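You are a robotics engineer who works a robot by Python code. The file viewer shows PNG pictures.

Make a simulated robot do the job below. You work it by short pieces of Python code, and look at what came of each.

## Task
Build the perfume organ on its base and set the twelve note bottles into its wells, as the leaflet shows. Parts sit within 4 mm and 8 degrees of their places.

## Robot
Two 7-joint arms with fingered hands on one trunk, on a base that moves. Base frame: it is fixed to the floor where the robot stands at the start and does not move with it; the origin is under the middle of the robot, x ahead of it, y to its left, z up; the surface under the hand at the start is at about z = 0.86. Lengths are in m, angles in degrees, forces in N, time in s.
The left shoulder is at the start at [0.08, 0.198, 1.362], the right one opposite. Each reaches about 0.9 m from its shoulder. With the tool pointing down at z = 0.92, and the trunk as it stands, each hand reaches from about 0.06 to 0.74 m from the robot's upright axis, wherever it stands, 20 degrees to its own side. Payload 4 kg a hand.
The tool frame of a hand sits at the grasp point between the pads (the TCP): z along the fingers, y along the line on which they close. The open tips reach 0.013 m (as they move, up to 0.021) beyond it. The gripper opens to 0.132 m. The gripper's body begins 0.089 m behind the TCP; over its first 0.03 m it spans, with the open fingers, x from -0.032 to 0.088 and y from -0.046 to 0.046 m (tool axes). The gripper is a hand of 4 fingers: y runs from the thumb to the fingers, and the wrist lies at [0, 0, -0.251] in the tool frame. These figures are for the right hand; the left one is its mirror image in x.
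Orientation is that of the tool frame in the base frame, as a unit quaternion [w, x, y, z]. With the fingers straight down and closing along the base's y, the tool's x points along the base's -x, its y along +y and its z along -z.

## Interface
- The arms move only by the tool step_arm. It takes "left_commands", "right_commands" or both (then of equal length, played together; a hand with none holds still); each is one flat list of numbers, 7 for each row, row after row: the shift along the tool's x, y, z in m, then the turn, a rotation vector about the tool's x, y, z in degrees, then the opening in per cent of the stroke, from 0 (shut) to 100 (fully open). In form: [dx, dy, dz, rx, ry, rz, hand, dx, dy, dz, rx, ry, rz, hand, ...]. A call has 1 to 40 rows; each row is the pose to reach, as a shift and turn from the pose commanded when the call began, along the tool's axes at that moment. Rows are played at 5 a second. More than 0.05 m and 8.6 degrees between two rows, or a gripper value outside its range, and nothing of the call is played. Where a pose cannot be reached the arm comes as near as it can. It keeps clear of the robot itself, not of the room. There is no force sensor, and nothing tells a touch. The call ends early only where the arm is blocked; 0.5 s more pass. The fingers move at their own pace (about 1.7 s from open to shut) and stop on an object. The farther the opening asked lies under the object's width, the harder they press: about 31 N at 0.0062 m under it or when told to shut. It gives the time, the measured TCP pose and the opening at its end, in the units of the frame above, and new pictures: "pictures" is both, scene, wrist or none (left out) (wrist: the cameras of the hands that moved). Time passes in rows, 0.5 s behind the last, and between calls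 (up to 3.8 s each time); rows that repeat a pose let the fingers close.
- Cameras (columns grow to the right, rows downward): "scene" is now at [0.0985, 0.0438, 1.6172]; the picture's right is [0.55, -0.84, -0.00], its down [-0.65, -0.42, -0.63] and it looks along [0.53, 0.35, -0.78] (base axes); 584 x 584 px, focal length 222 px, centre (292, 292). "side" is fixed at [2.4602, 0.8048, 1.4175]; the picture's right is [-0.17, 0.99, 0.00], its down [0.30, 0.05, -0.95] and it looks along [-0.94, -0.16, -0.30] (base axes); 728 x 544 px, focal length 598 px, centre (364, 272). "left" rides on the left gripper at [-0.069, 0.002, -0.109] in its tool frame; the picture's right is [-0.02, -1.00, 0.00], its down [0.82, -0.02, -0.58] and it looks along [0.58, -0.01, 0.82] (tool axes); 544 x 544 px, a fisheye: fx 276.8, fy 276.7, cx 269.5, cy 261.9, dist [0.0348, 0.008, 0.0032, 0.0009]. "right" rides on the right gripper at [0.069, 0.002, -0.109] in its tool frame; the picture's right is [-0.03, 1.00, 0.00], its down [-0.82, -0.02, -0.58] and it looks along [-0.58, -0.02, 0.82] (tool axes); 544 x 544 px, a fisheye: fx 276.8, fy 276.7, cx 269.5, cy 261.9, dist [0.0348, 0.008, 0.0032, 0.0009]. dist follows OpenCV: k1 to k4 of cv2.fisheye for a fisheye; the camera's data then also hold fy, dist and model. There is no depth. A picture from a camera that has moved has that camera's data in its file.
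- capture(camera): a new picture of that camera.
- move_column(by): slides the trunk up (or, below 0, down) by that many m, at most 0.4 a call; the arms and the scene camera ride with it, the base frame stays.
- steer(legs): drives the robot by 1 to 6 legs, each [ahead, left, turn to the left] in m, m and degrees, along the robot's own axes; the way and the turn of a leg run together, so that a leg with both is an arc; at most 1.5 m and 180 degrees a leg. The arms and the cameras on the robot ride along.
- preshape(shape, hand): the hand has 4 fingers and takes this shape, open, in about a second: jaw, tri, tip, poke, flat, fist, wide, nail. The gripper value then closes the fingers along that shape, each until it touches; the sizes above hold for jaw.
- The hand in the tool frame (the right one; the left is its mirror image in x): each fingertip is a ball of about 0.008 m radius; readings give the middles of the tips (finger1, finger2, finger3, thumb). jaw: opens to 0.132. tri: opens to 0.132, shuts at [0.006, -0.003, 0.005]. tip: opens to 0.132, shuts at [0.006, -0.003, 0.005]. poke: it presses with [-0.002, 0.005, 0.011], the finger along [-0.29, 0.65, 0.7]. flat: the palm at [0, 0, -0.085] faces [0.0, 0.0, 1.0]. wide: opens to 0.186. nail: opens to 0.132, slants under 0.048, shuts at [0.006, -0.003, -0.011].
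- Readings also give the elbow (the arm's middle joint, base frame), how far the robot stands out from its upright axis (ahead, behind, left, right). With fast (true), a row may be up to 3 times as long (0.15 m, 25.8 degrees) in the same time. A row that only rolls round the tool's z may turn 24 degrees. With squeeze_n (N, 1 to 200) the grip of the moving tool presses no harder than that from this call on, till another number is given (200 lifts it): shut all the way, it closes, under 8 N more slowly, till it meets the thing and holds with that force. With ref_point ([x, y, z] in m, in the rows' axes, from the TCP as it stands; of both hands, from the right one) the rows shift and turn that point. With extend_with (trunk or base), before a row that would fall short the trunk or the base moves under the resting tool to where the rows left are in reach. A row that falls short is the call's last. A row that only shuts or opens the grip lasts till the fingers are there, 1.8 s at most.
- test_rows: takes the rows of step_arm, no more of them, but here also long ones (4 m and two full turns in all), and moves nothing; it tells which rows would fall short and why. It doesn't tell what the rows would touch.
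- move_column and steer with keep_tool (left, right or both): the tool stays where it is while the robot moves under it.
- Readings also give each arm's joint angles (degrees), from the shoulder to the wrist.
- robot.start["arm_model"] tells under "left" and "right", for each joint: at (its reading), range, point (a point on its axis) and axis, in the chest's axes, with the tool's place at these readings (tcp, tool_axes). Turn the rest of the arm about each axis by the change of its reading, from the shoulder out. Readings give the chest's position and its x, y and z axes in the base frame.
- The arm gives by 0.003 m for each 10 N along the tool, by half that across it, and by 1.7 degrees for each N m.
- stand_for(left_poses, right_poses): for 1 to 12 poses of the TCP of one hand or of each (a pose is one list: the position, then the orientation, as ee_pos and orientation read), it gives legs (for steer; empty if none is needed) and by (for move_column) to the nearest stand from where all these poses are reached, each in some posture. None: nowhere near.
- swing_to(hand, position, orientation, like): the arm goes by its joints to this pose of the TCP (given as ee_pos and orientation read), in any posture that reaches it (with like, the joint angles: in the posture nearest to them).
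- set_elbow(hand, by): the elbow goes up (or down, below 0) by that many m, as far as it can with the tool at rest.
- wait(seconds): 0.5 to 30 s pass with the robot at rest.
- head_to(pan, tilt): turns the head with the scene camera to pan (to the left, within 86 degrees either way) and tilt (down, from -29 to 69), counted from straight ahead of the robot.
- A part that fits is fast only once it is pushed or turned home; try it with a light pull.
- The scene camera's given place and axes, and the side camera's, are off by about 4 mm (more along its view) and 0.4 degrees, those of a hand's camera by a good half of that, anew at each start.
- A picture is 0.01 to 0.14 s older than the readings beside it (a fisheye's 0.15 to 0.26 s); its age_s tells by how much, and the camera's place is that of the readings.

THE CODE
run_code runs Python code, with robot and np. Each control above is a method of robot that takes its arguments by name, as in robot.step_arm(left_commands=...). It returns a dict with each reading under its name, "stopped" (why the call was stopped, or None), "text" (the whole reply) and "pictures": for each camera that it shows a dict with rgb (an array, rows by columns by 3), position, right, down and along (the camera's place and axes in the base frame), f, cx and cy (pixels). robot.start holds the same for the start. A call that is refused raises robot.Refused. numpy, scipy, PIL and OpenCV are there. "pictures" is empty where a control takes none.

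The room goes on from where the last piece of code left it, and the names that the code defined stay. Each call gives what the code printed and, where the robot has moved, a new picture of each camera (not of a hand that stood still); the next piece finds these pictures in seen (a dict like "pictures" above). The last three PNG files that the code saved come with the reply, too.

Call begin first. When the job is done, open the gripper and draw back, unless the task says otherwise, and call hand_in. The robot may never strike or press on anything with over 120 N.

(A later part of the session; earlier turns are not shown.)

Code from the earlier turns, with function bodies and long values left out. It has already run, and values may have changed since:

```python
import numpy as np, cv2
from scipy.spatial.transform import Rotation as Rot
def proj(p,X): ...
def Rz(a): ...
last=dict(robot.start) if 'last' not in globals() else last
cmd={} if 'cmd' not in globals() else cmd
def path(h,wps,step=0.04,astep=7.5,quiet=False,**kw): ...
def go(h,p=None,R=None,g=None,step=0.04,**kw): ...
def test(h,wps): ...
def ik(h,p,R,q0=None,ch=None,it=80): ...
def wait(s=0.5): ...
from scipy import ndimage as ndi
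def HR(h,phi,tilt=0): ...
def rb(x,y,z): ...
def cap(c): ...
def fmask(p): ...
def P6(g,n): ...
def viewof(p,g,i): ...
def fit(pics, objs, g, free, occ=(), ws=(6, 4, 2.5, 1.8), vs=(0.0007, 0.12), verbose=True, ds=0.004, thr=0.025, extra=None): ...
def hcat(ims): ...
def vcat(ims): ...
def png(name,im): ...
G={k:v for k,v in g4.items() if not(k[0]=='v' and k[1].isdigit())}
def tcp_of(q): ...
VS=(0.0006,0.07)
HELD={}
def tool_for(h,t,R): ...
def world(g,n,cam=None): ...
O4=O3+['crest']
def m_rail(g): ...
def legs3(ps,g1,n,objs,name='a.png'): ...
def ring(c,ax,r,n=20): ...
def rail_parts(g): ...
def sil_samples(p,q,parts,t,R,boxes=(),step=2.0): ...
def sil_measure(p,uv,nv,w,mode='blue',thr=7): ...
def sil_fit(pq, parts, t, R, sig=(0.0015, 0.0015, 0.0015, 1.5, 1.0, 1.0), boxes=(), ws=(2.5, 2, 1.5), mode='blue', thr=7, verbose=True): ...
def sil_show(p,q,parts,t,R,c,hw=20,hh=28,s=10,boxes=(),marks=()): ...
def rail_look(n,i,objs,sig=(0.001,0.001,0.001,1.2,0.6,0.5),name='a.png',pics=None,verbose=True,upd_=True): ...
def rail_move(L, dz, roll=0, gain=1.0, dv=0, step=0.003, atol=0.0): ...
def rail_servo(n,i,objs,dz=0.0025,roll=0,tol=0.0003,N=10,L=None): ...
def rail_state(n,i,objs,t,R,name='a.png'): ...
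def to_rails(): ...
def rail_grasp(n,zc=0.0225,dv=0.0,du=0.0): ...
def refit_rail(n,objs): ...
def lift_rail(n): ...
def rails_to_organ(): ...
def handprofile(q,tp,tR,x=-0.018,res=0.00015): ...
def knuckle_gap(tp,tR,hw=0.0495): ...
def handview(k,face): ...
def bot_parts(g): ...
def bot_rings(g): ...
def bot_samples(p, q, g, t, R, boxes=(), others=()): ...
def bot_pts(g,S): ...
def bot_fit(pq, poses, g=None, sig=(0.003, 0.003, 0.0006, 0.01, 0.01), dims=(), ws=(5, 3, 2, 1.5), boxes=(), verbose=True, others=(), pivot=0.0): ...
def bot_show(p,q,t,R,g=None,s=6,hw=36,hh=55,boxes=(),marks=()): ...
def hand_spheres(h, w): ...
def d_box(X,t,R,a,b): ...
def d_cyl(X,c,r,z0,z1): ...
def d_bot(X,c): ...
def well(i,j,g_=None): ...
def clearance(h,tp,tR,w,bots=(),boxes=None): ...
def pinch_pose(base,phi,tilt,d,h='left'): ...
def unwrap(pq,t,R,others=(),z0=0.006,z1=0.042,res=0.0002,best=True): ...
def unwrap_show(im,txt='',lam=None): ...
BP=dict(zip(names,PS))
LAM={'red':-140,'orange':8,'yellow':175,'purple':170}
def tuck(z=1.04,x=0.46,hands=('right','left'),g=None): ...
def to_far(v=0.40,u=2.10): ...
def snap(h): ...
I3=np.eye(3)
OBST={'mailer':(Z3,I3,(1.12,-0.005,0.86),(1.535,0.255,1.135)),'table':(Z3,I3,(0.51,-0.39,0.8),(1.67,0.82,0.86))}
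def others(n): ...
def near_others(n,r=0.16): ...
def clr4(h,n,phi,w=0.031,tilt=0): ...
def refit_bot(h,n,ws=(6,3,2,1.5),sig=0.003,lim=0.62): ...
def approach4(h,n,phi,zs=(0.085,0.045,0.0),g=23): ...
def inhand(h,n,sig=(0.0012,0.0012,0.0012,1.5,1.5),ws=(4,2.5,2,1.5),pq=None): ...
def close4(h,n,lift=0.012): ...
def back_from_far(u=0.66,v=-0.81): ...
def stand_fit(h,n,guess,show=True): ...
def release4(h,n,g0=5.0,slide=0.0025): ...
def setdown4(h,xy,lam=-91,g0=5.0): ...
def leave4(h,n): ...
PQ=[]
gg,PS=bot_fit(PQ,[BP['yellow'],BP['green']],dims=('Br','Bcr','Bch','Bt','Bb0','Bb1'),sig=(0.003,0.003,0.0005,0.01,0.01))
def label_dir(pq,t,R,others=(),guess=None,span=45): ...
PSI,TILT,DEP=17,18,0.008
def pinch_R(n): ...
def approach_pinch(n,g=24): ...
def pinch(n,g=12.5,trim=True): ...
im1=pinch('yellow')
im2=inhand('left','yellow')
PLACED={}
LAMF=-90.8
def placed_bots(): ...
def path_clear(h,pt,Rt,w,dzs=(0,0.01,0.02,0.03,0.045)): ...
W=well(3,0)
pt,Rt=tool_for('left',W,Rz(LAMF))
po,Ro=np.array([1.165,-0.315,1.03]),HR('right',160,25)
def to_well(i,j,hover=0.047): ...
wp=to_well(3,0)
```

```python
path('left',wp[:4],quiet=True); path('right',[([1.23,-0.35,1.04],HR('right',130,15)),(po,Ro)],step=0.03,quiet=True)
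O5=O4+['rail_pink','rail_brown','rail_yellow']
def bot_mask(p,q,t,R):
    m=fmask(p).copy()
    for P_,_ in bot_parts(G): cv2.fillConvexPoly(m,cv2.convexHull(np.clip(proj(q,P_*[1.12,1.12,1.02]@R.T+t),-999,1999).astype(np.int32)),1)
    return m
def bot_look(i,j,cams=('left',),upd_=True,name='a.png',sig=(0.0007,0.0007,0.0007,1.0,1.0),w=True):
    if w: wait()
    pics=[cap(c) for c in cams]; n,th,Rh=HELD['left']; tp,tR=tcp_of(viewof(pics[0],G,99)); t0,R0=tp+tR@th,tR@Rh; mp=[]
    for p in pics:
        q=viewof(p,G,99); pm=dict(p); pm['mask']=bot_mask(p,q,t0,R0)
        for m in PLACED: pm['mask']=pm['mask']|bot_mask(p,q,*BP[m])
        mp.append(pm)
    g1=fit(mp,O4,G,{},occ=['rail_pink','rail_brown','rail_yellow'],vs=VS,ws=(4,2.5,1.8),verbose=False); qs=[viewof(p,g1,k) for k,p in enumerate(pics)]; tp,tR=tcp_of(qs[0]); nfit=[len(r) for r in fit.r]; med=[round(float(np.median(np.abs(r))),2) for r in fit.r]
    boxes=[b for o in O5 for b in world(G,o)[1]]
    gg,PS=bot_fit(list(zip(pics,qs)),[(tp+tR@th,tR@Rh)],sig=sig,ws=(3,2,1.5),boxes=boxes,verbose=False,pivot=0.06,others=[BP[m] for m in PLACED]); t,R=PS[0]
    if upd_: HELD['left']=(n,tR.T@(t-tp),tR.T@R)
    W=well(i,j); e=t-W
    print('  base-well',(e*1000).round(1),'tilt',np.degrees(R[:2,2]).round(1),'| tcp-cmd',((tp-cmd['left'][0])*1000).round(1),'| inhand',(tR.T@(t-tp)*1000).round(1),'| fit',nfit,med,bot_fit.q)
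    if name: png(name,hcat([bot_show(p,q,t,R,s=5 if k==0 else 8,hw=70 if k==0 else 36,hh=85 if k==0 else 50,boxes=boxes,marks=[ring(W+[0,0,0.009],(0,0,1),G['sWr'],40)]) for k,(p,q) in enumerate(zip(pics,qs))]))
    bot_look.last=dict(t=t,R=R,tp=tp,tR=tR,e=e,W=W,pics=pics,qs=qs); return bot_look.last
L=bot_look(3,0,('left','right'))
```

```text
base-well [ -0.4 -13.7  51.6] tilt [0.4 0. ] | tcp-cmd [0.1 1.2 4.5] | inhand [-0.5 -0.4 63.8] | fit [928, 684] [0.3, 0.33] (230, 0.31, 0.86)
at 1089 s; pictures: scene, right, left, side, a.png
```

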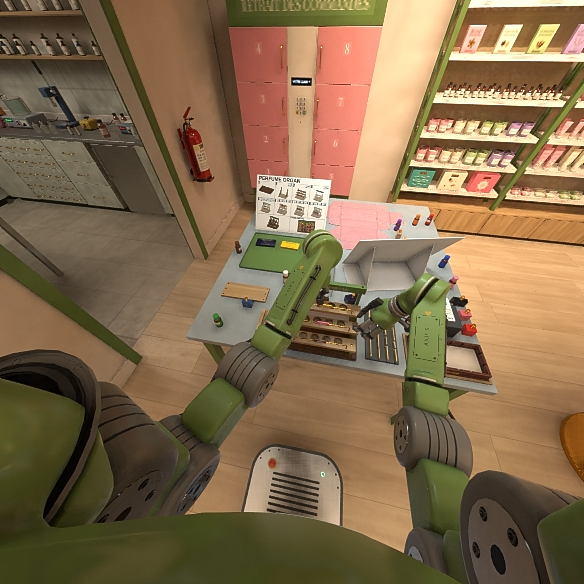

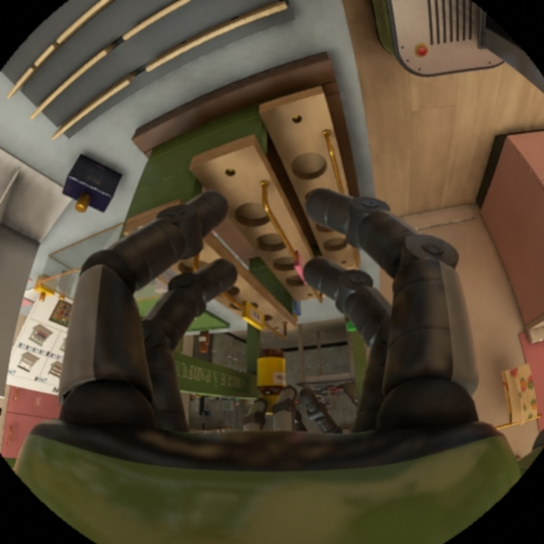

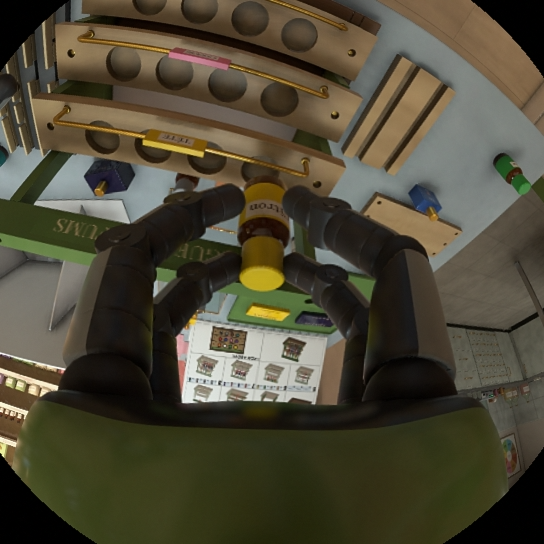

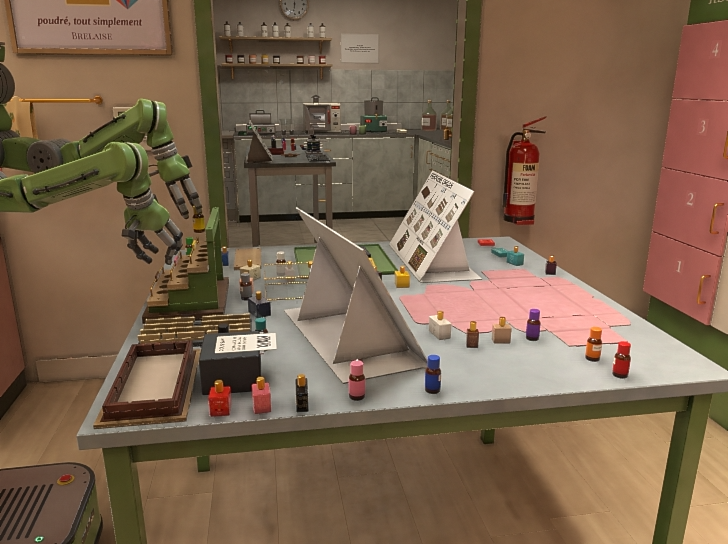

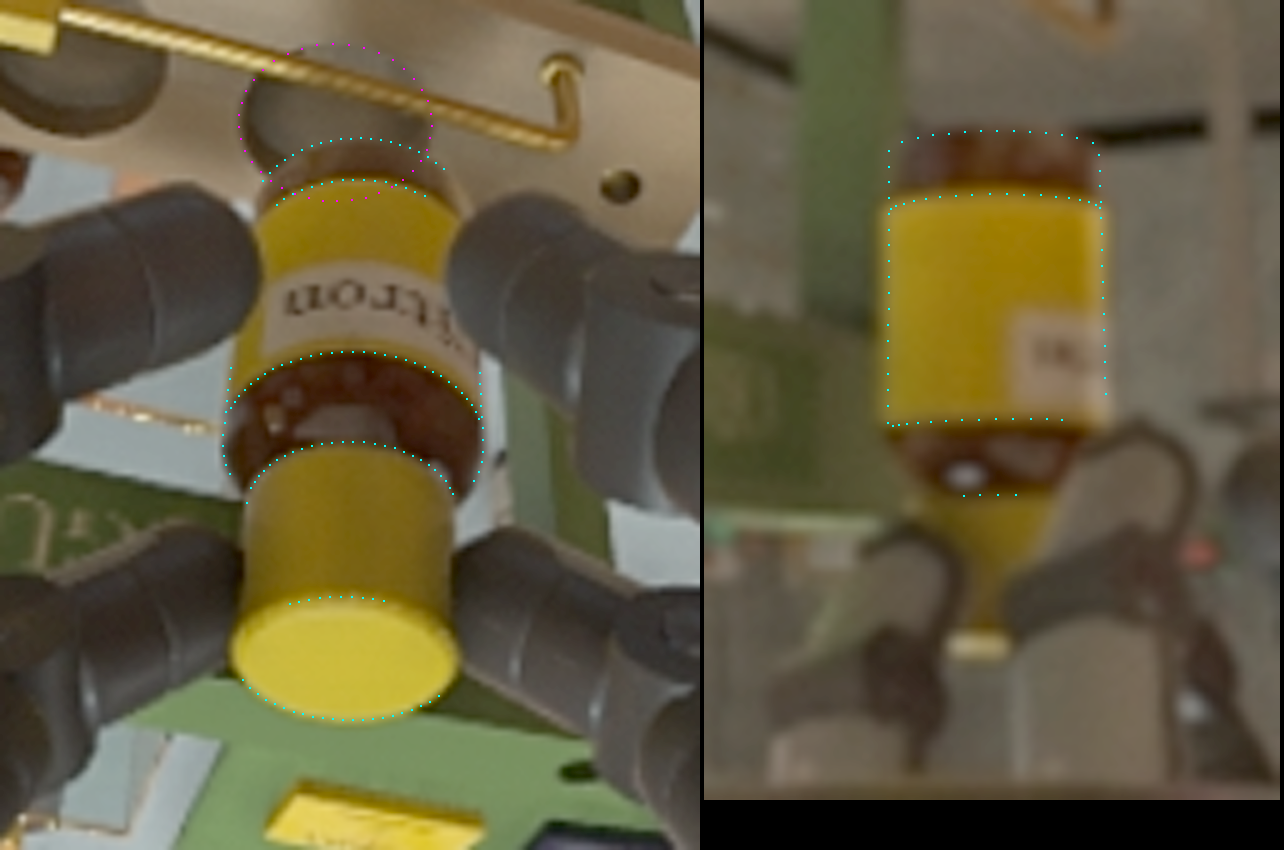

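```python
def bot_move(L,dz,gain=1.0,dv=0.0,step=0.004,first=None):
    cmd['left']=(L['tp'],L['tR']); t,R=L['t'],L['R']; rv=Rot.from_matrix(Rz(LAMF)@R.T).as_rotvec(); rv=rv*np.where(np.abs(rv)>np.radians(1.2),1,0.5); dR=Rot.from_rotvec(rv).as_matrix()
    e=L['W']+[0,dv,dz]-t; e[:2]*=np.where(np.abs(e[:2])>0.002,1,gain); p=t+e+dR@(L['tp']-t); wp=[]
    if first is not None: wp.append((np.r_[p[:2],L['tp'][2]+first],dR@L['tR'],None,0.006))
    path('left',wp+[(p,dR@L['tR'],None,step)],quiet=True)
bot_move(L,0.035,dv=-0.001,first=0,step=0.008); L=bot_look(3,0,('left','right'))
bot_move(L,0.013,gain=0.7,first=-0.002,step=0.005); L=bot_look(3,0,('left','right'))
```

```text
base-well [-1.3 -2.3 33.9] tilt [0.2 0.1] | tcp-cmd [-1.3 -1.2 -1.2] | inhand [-0.6 -0.7 63.7] | fit [924, 658] [0.31, 0.34] (217, 0.28, 0.88)
  base-well [-1.   0.4 12.6] tilt [ 0.  -0.2] | tcp-cmd [ 0.1  0.5 -0.5] | inhand [-0.3 -1.2 63.7] | fit [844, 603] [0.3, 0.32] (199, 0.28, 0.86)
at 1093 s; pictures: scene, left, side, a.png
```

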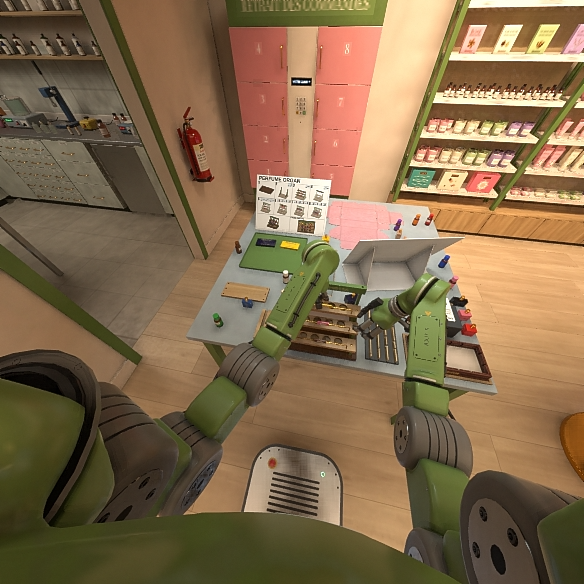

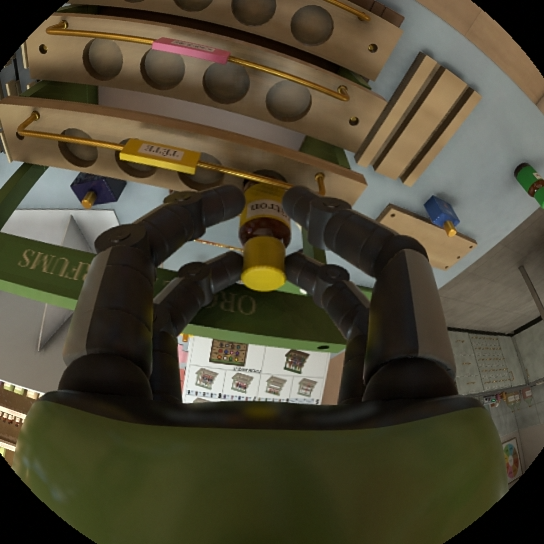

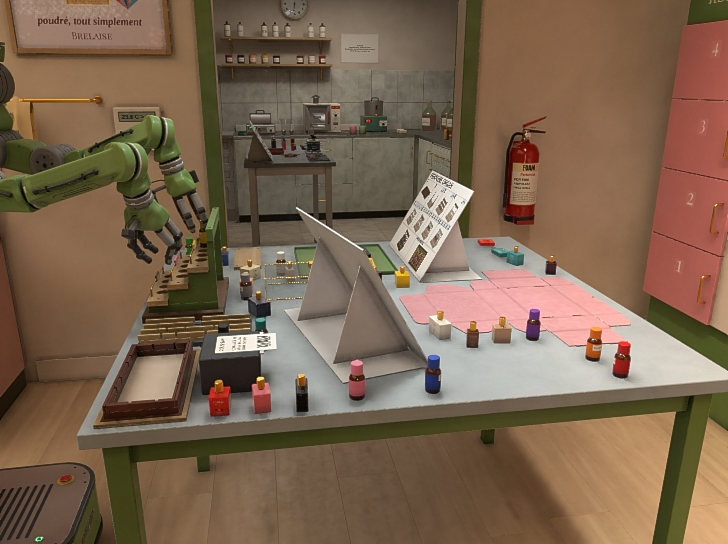

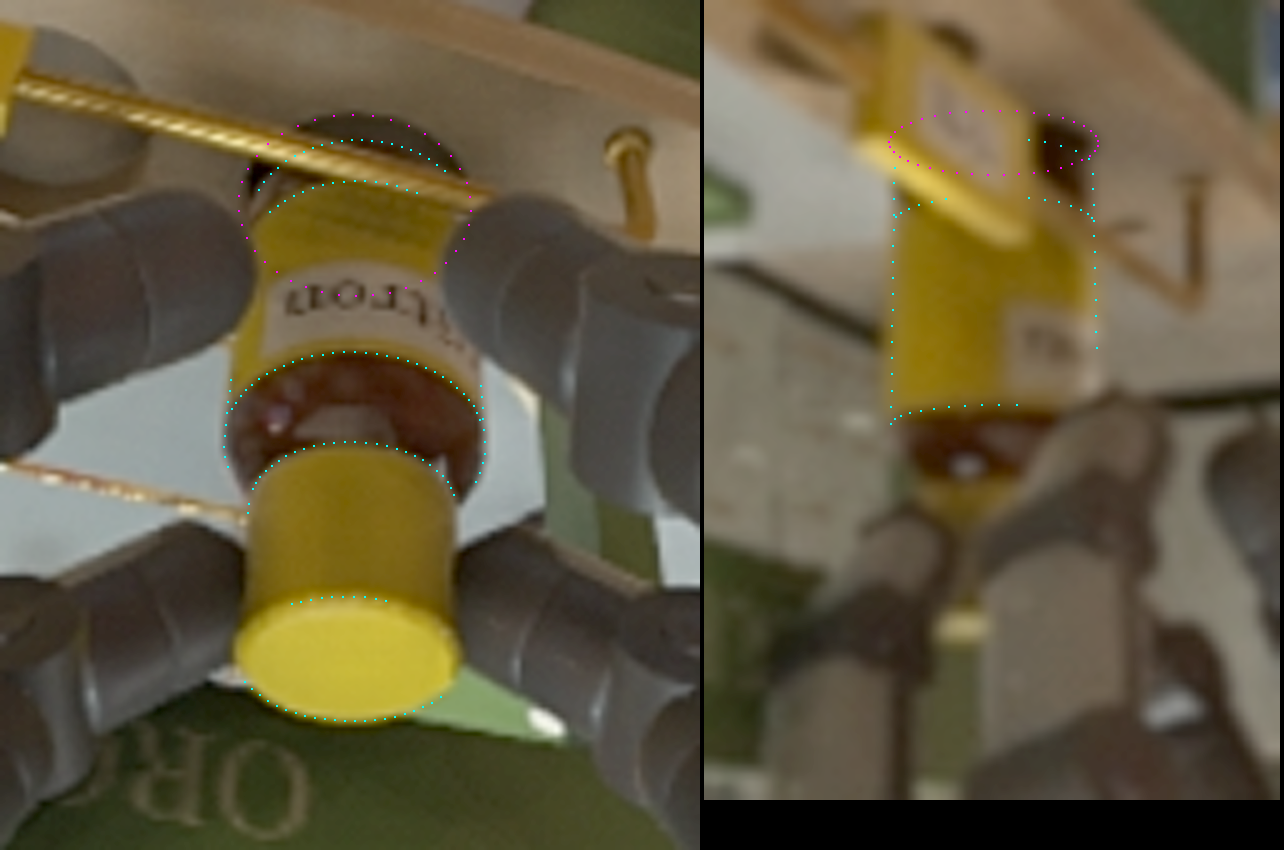

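```python
p0,R0=cmd['left']
path('left',[(p0+[0.0005,0,-0.0015],None),(p0+[0.0005,0,-0.008],None)],step=0.0015,quiet=True)
L=bot_look(3,0,('left','right'),upd_=False)
```

```text
base-well [0.5 0.6 4.3] tilt [-0.6  0.4] | tcp-cmd [-0.3  1.  -0.6] | inhand [-1.1 -0.1 63.6] | fit [819, 611] [0.31, 0.31] (167, 0.2, 0.87)
at 1095 s; pictures: scene, left, side, a.png
```

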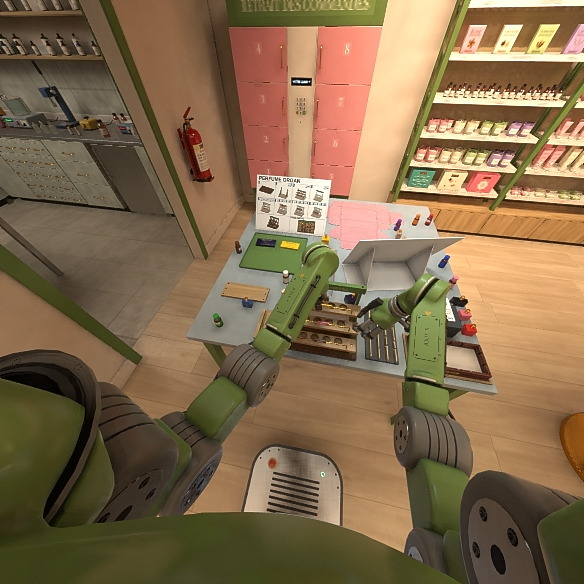

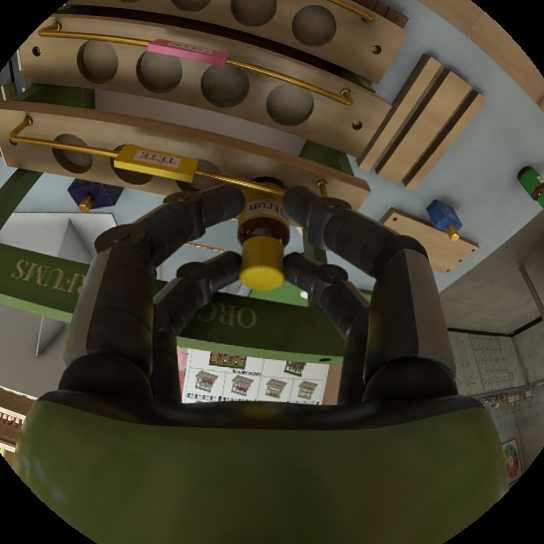

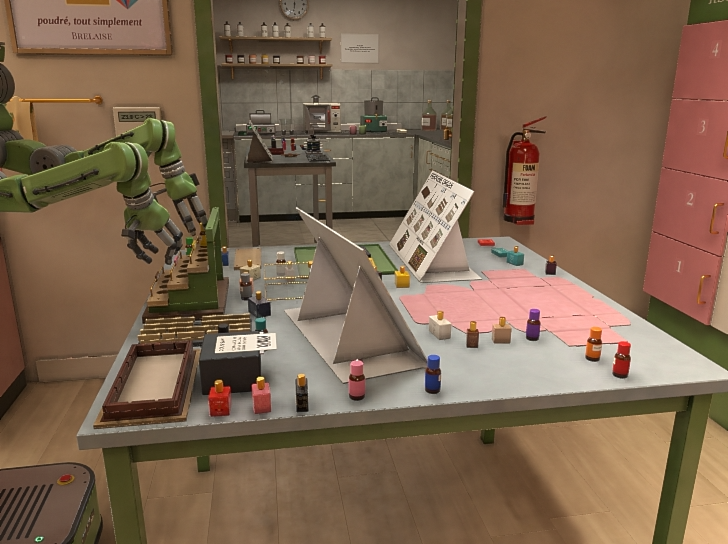

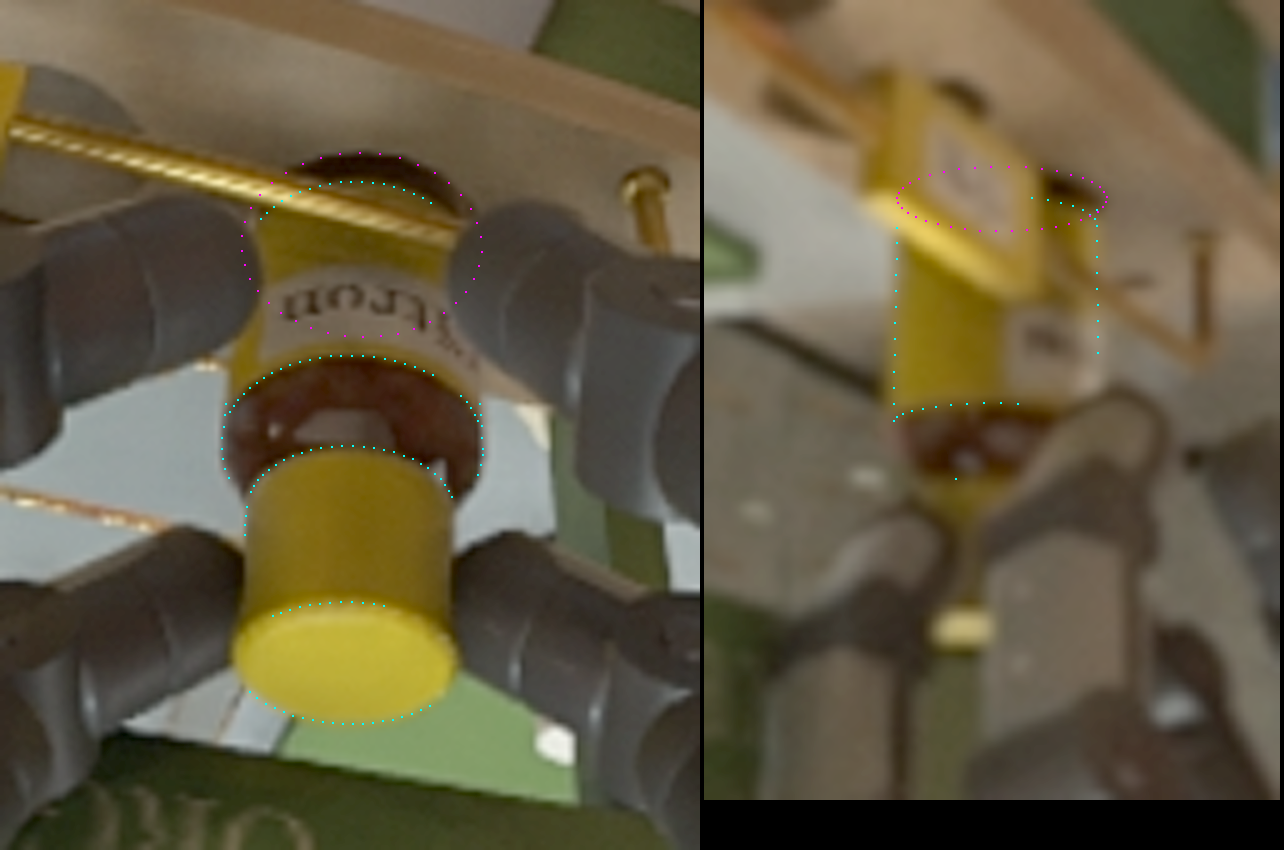

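```python
for d in (0.0035,0.0025):
    go('left',cmd['left'][0]+[0,-0.0002,-d],step=0.0012,quiet=True); L=bot_look(3,0,('left','right'),upd_=False,sig=(0.001,0.001,0.0012,1.5,1.5))
print(list(clearance('left',L['tp'],L['tR'],0.027,placed_bots(),OBST).items())[:3])
```

```text
base-well [-0.2  0.5  1.6] tilt [0.  0.7] | tcp-cmd [-0.6  1.4  0.1] | inhand [-1.2 -0.5 63.4] | fit [789, 612] [0.31, 0.34] (168, 0.19, 0.89)
  base-well [0.2 0.7 1.1] tilt [-0.2 -0.3] | tcp-cmd [0.1 0.9 1.4] | inhand [-0.4 -0.5 63.1] | fit [787, 634] [0.33, 0.35] (162, 0.26, 0.86)
[('crest', 2.9), ('rail_yellow', 11.0), ('panel_L', 28.3)]
at 1098 s; pictures: scene, left, side, a.png
```

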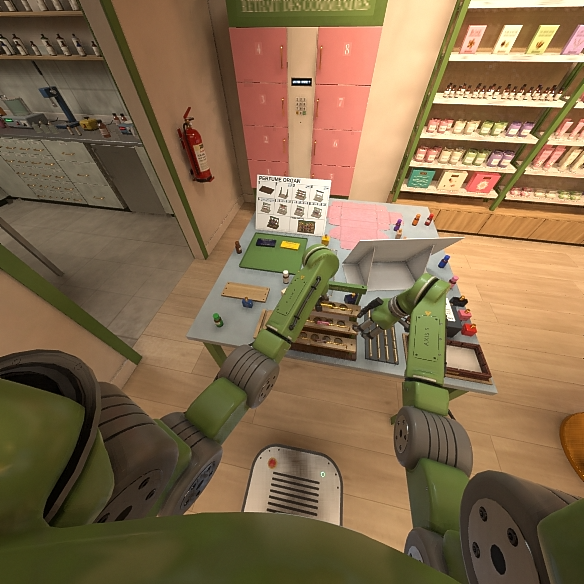

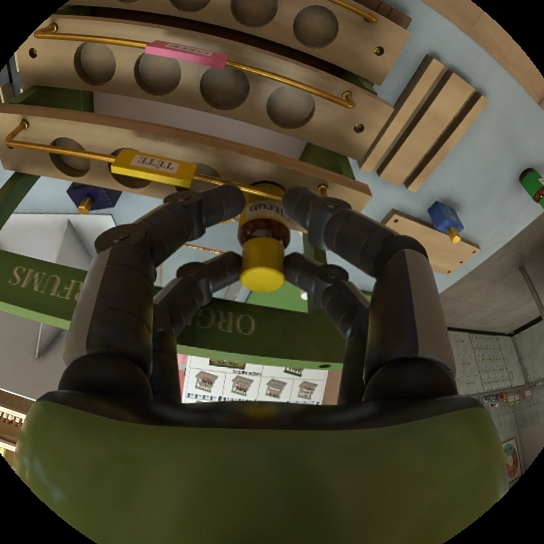

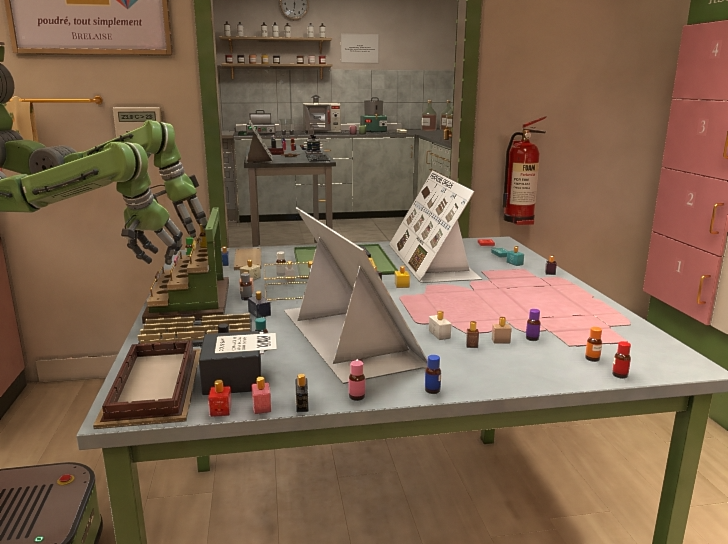

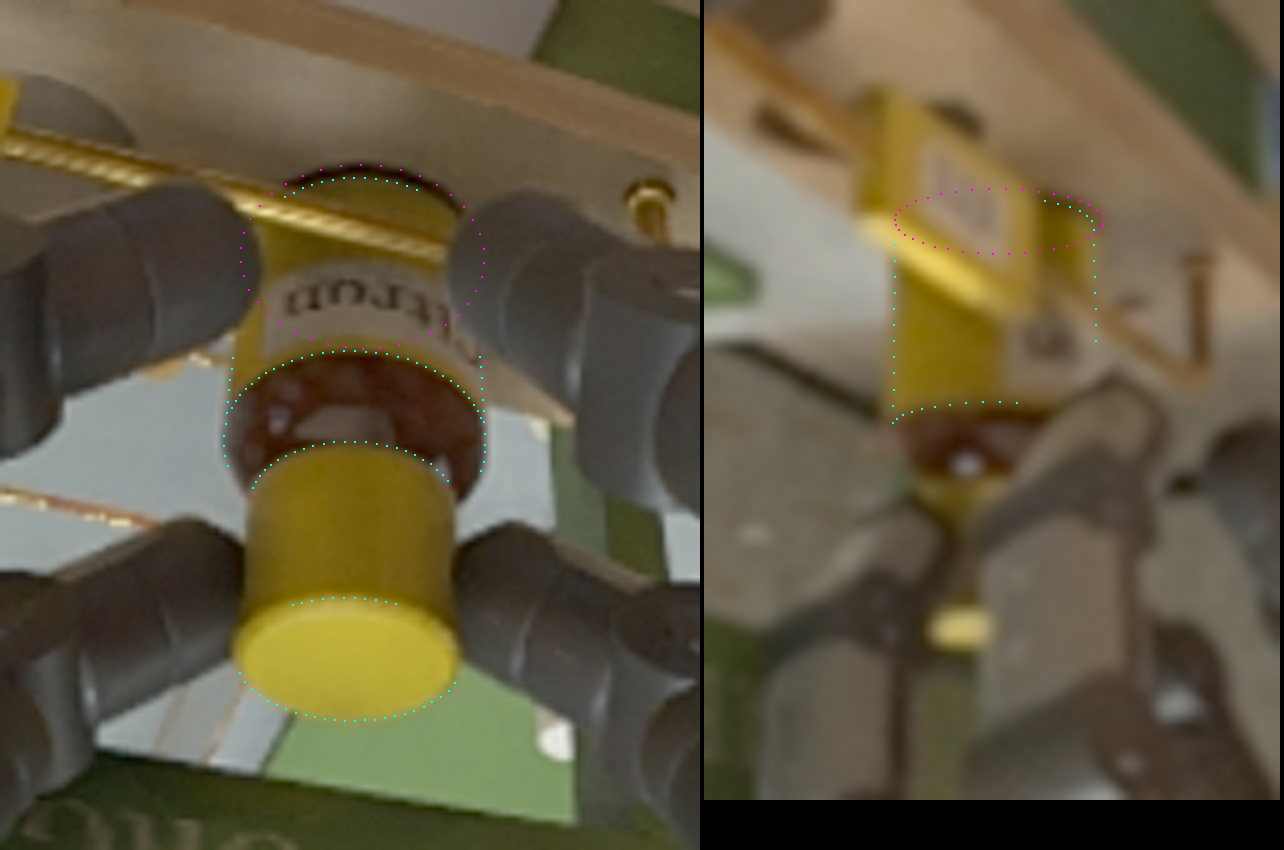

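```python
def bot_release(i,j,name='a.png'):
    n=HELD['left'][0]; p0,R0=cmd['left']; go('left',p0+[0,0,0.0008],g=20,quiet=True); go('left',quiet=True)
    p0,R0=cmd['left']; fr=-Rz(LAMF+180+PSI)[:,0]
    path('left',[(p0-0.016*R0[:,2],None,None,0.004),(p0-0.030*R0[:,2]+0.02*fr,None,None,0.012)],quiet=True); go('left',g=50,quiet=True); HELD.pop('left')
    return bot_check(n,i,j,name)
def bot_check(n,i,j,name='a.png'):
    wait(); p=cap('left'); q=viewof(p,G,99); W=well(i,j)+[0,0,0.001]; pm=dict(p); pm['mask']=bot_mask(p,q,W,I3)
    for m in PLACED: pm['mask']=pm['mask']|bot_mask(p,q,*BP[m])
    g1=fit([pm],O4,G,{},occ=['rail_pink','rail_brown','rail_yellow'],vs=VS,ws=(4,2.5,1.8),verbose=False); q=viewof(p,g1,0); boxes=[b for o in O5 for b in world(G,o)[1]]
    gg,PS=bot_fit([(p,q)],[(W,I3)],sig=(0.001,0.001,0.001,1.5,1.5),ws=(4,2.5,1.5),boxes=boxes,verbose=False,others=[BP[m] for m in PLACED if m!=n]); t,R=PS[0]
    print(' ',n,'placed: off mm',((t-W)*1000).round(1),'tilt',np.degrees(R[:2,2]).round(1),bot_fit.q); BP[n]=(np.r_[t[:2],W[2]],I3); PLACED[n]=(i,j)
    lam,im=label_dir([(p,q)],t,R,guess=LAMF); LAM[n]=lam; im=vcat([bot_show(p,q,t,R,s=4,hw=120,hh=75,boxes=boxes),im])
    if name: png(name,im)
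    return im
_=bot_release(3,0)
```

```text
yellow placed: off mm [ 0.2 -1.2 -0.2] tilt [-0.7  1.8] (177, 0.27, 0.81)
  label -87.6 [(np.float64(-87.6), np.float64(1.8))]
at 1103 s; pictures: scene, left, side, a.png
```

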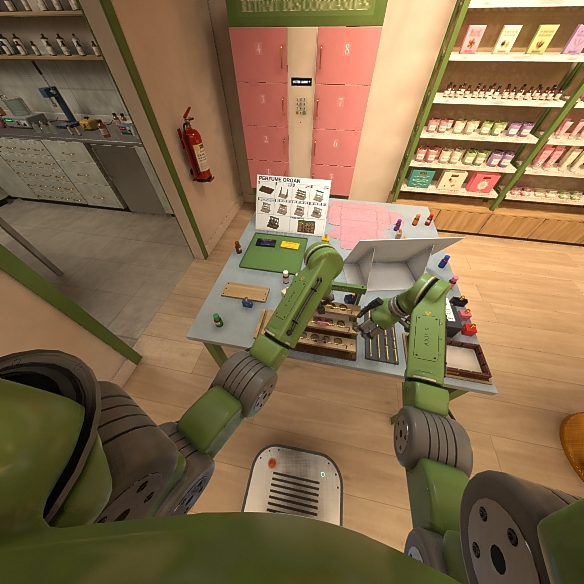

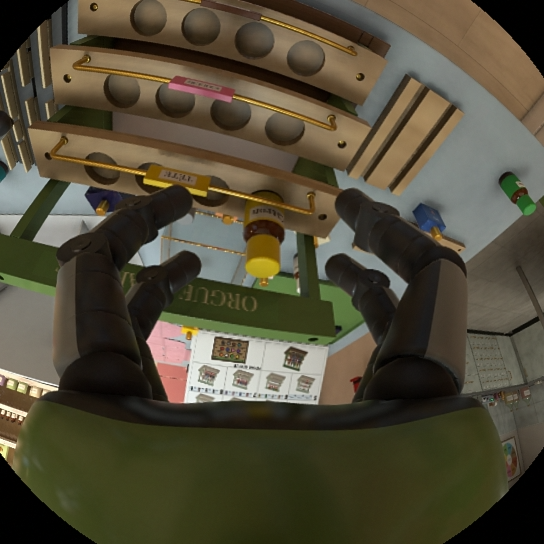

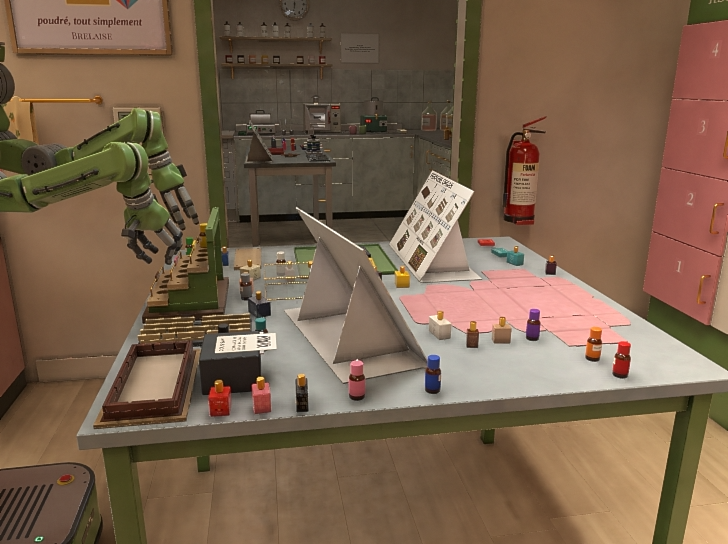

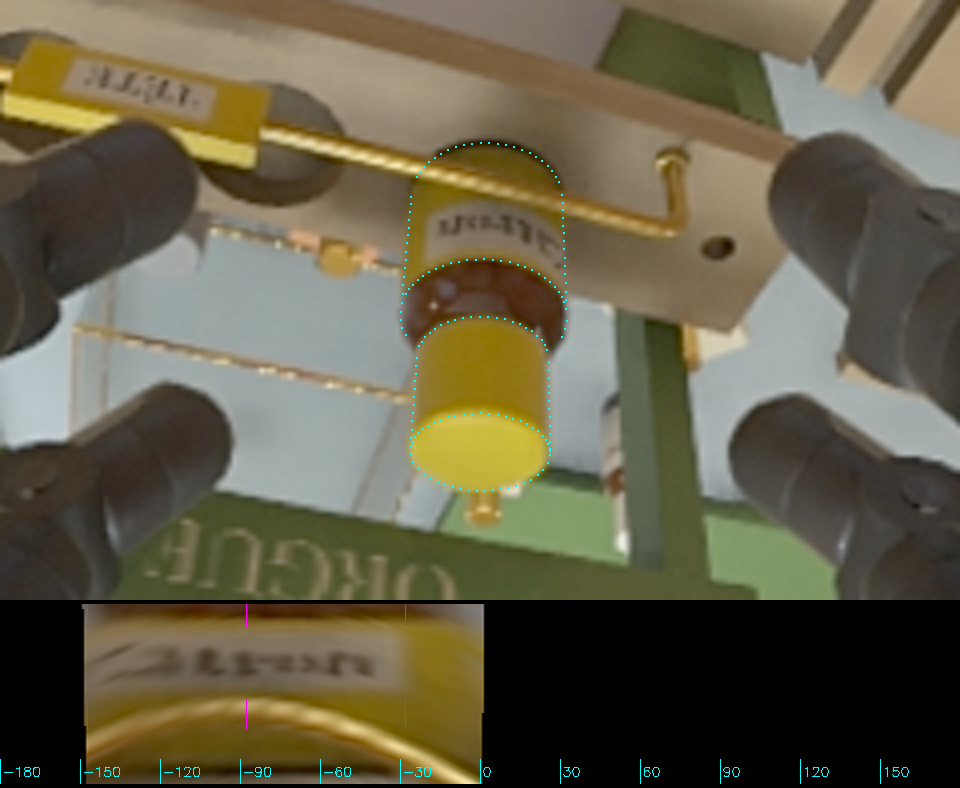

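```python
def wire_boxes():
    out=[]
    for n in('rail_pink','rail_brown','rail_yellow'):
        t,R=P6(G,n); out.append((R,t,np.array([-0.098,-0.0035,0.0165]),np.array([0.098,0.0035,0.0235]))); out.append((R,t,np.array([-0.023,-0.004,0.010]),np.array([0.023,0.004,0.030])))
    return out
def organ_view(p,extra=()):
    q=viewof(p,G,99); pm=dict(p); m=fmask(p)
    for P_ in list(extra)+[BP[k] for k in PLACED]: m=m|bot_mask(p,q,*P_)
    pm['mask']=m; g1=fit([pm],O4,G,{},occ=['rail_pink','rail_brown','rail_yellow'],vs=VS,ws=(4,2.5,1.8),verbose=False); organ_view.q=(len(fit.r[0]),round(float(np.median(np.abs(fit.r[0]))),2))
    return viewof(p,g1,0)
def bot_look(i,j,upd_=False,name='a.png',sig=(0.0008,0.0008,0.001,1.2,1.2)):
    wait(); p=cap('left'); n,th,Rh=HELD['left']; tp,tR=tcp_of(viewof(p,G,99)); q=organ_view(p,[(tp+tR@th,tR@Rh)]); tp,tR=tcp_of(q); t0,R0=tp+tR@th,tR@Rh
    boxes=[b for o in O4 for b in world(G,o)[1]]+wire_boxes()
    gg,PS=bot_fit([(p,q)],[(t0,R0)],sig=sig,ws=(3,2,1.5),boxes=boxes,verbose=False,pivot=0.06,others=[BP[m] for m in PLACED]); t,R=PS[0]
    if upd_: t0=(t+t0)/2; R0=Rot.from_rotvec(0.5*Rot.from_matrix(R@R0.T).as_rotvec()).as_matrix()@R0; HELD['left']=(n,tR.T@(t0-tp),tR.T@R0)
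    W=well(i,j)+[0,0,0.001]; e=t0-W; c=list(clearance('left',tp,tR,0.018,placed_bots()).items())[:2]
    print('  base-well',(e*1000).round(1),'fit',((t-W)*1000).round(1),'tilt',np.degrees(R[:2,2]).round(1),'| tcp-cmd',((tp-cmd['left'][0])*1000).round(1),organ_view.q,bot_fit.q,c)
    im=bot_show(p,q,t,R,s=4,hw=110,hh=85,boxes=boxes,marks=[ring(W+[0,0,0.008],(0,0,1),G['sWr'],40)])
    if name: png(name,im)
    assert organ_view.q[0]>250 and organ_view.q[1]<0.45
    bot_look.last=dict(t=t0,R=R0,tf=t,Rf=R,tp=tp,tR=tR,e=e,W=W,im=im); return bot_look.last
def bot_hover(i,j):
    wp=to_well(i,j); pt,Rt=tool_for('left',well(i,j),Rz(LAMF)); c=path_clear('left',pt+[0,0,0.001],Rt,0.018); print(' path clear',c); assert c[0][1]>2.5
    path('left',wp[:4],quiet=True); L=bot_look(i,j,upd_=True); assert np.linalg.norm(L['tf']-L['t'])<0.0015
    bot_move(L,0.034,dv=-0.0007,first=0,step=0.008); L=bot_look(i,j)
    bot_move(L,0.0125,gain=0.7,first=-0.002,step=0.005); L=bot_look(i,j)
    for k in range(3):
        if np.linalg.norm(L['e'][:2])<0.0008: break
        bot_move(L,0.0118,gain=0.6); L=bot_look(i,j)
    return L
def bot_insert(i,j):
    L=bot_look.last; cmd['left']=(L['tp'],L['tR']); p0=L['tp']; e=L['e']; d=np.r_[-0.6*e[:2],0]
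    path('left',[(p0+d+[0,0,-0.0012],None),(p0+d+[0,0,0.004-e[2]],None)],step=0.0015,quiet=True); L=bot_look(i,j)
    if L['tf'][2]-L['W'][2]>0.0062 or L['e'][2]>0.0062: raise RuntimeError('not entered')
    go('left',cmd['left'][0]+[0,0,-0.0048],step=0.0012,quiet=True); L=bot_look(i,j)
    if L['tf'][2]-L['W'][2]>0.002: raise RuntimeError('not down')
    return L
def leave_organ():
    p0,R0=cmd['left']; path('left',[([p0[0]-0.02,min(p0[1]-0.03,-0.34),max(p0[2],1.04)],None),([0.80,-0.35,1.04],HR('left',106,18),24)],step=0.035,quiet=True)
path('right',[([1.23,-0.35,1.05],HR('right',130,15)),(rb(0.45,-0.32,1.04),HR('right',75,0))],quiet=True)
leave_organ()
im=approach_pinch('green'); im2=pinch('green'); L=bot_hover(3,1); png('a.png',hcat([im,L['im']]))
```

```text
clear [('table', 41.5), ('pblue', 94.4), ('rack', 104.9)]
  green moved [-0.5  0.2  0.1] q (188, 0.37, 0.77) tcp-cmd [-0.4 -0.7 -0.8] base in tool [-15.2   0.2 109.4]
  label -96.5 [(np.float64(-96.5), np.float64(11.5))]
  green moved [ 0.  -1.8 -0.2] q (217, 0.22, 0.85) tcp-cmd [ 0.  -1.4 -0.3] base in tool [-7.9  0.2 83.2]
  green moved [ 0.4  0.2 -0.2] q (242, 0.28, 0.88) tcp-cmd [0.7 0.7 0.7] base in tool [-1.1 -0.3 63.2]
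  cap - pinch (tool) mm [-0.7 -0.3  0.5]
  label -96.9 [(np.float64(-96.9), np.float64(12.2))]
  green in tool [ 0.3 -0.4 64.2] axis [15.7 -0.1] world tilt [ 0.4 -1.9] q (146, 0.25, 0.89) w 0.0161
  tips [[-17.0, 15.0, 6.0], [18.0, 17.0, 4.0], [18.0, -18.0, 5.0], [-18.0, -16.0, 5.0]]
 path clear [('crest', 3.2), ('yellow', 4.8), ('rail_yellow', 7.8), ('shelf_3', 36.2)]
  base-well [  2.1 -14.5  46.9] fit [  2.1 -14.1  47.1] tilt [ 0.3 -0.6] | tcp-cmd [2.2 0.2 0.8] (940, 0.31) (143, 0.19, 0.87) [('crest', 23.0), ('yellow', 38.5)]
  base-well [-1.9 -0.3 34.6] fit [-1.9  0.1 34.8] tilt [ 0.3 -0.8] | tcp-cmd [-1.7  0.2  0.5] (789, 0.33) (148, 0.15, 0.89) [('crest', 6.2), ('yellow', 23.5)]
  base-well [ 0.8 -0.5 12.4] fit [ 0.7 -0.4 12.5] tilt [-0.1 -0. ] | tcp-cmd [ 1.1 -0.   0.1] (860, 0.34) (107, 0.18, 0.9) [('crest', 3.4), ('yellow', 9.9)]
  base-well [ 0.1 -0.5 11.5] fit [-0.1 -0.5 12.2] tilt [ 0.1 -0. ] | tcp-cmd [-0.3 -0.2 -0.3] (862, 0.31) (105, 0.16, 0.9) [('crest', 3.5), ('yellow', 8.8)]
at 1129 s; pictures: scene, right, left, side, a.png
```

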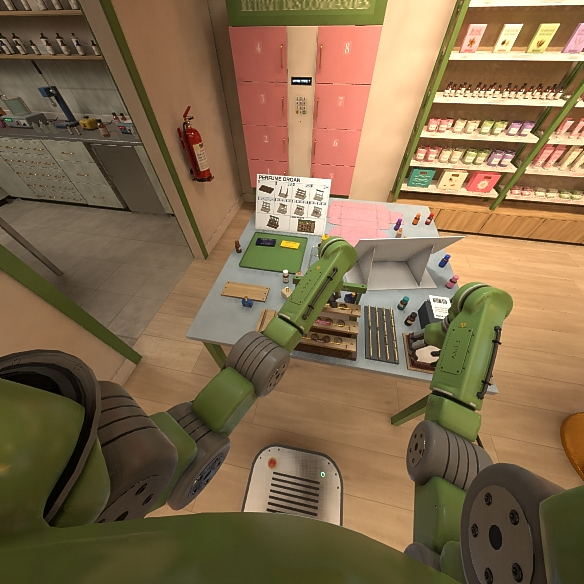

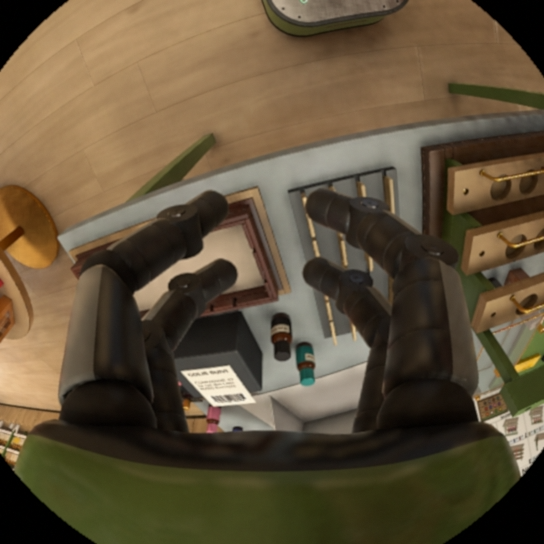

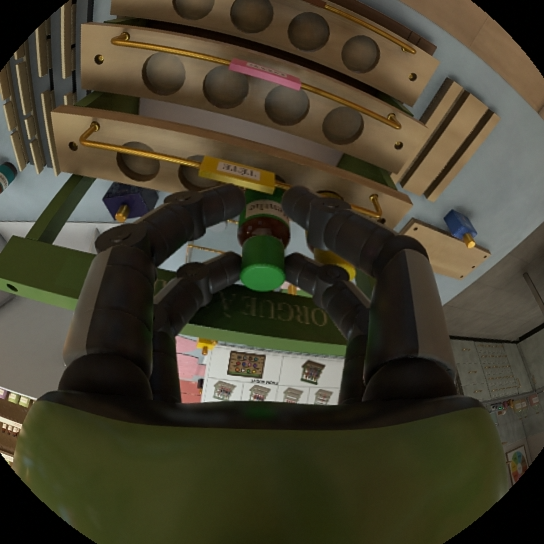

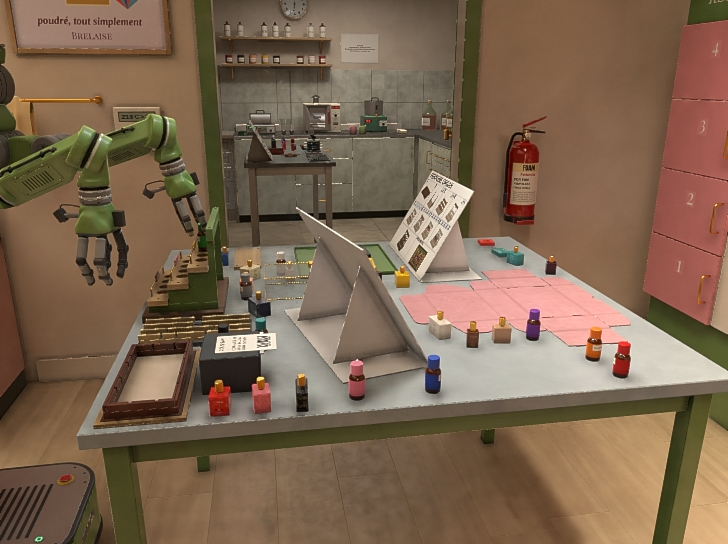

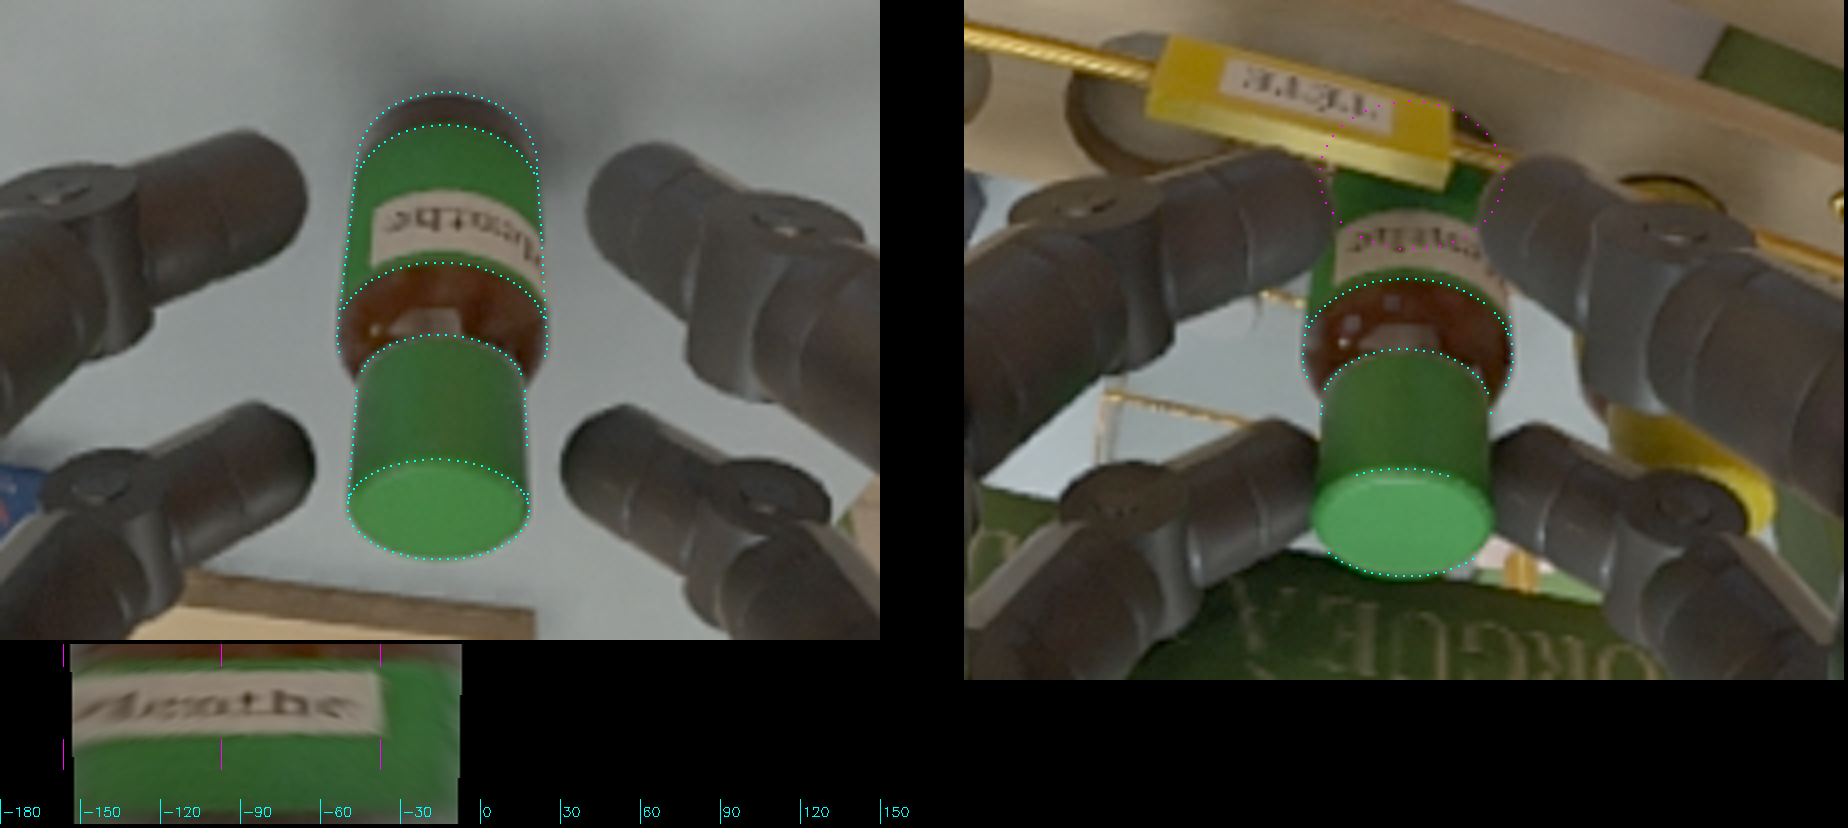

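```python
L=bot_insert(3,1); im=bot_release(3,1,None); png('a.png',hcat([L['im'],im]))
```

```text
base-well [-0.6 -0.1  5.1] fit [-0.3  0.2  5. ] tilt [-0.2 -0.1] | tcp-cmd [-0.6  0.   1.1] (886, 0.35) (100, 0.17, 0.92) [('crest', 3.2), ('yellow', 5.7)]
  base-well [-0.2  1.   0.1] fit [-0.8  0.5  0.4] tilt [0.1 0.5] | tcp-cmd [-0.2  1.1  0.9] (880, 0.34) (98, 0.15, 0.92) [('crest', 2.2), ('yellow', 4.0)]
  green placed: off mm [-0.4 -1.   0.2] tilt [-0.3  1.4] (160, 0.28, 0.78)
  label -77.1 [(np.float64(-74.3), np.float64(1.2)), (np.float64(-77.5), np.float64(7.4))]
at 1138 s; pictures: scene, left, side, a.png
```

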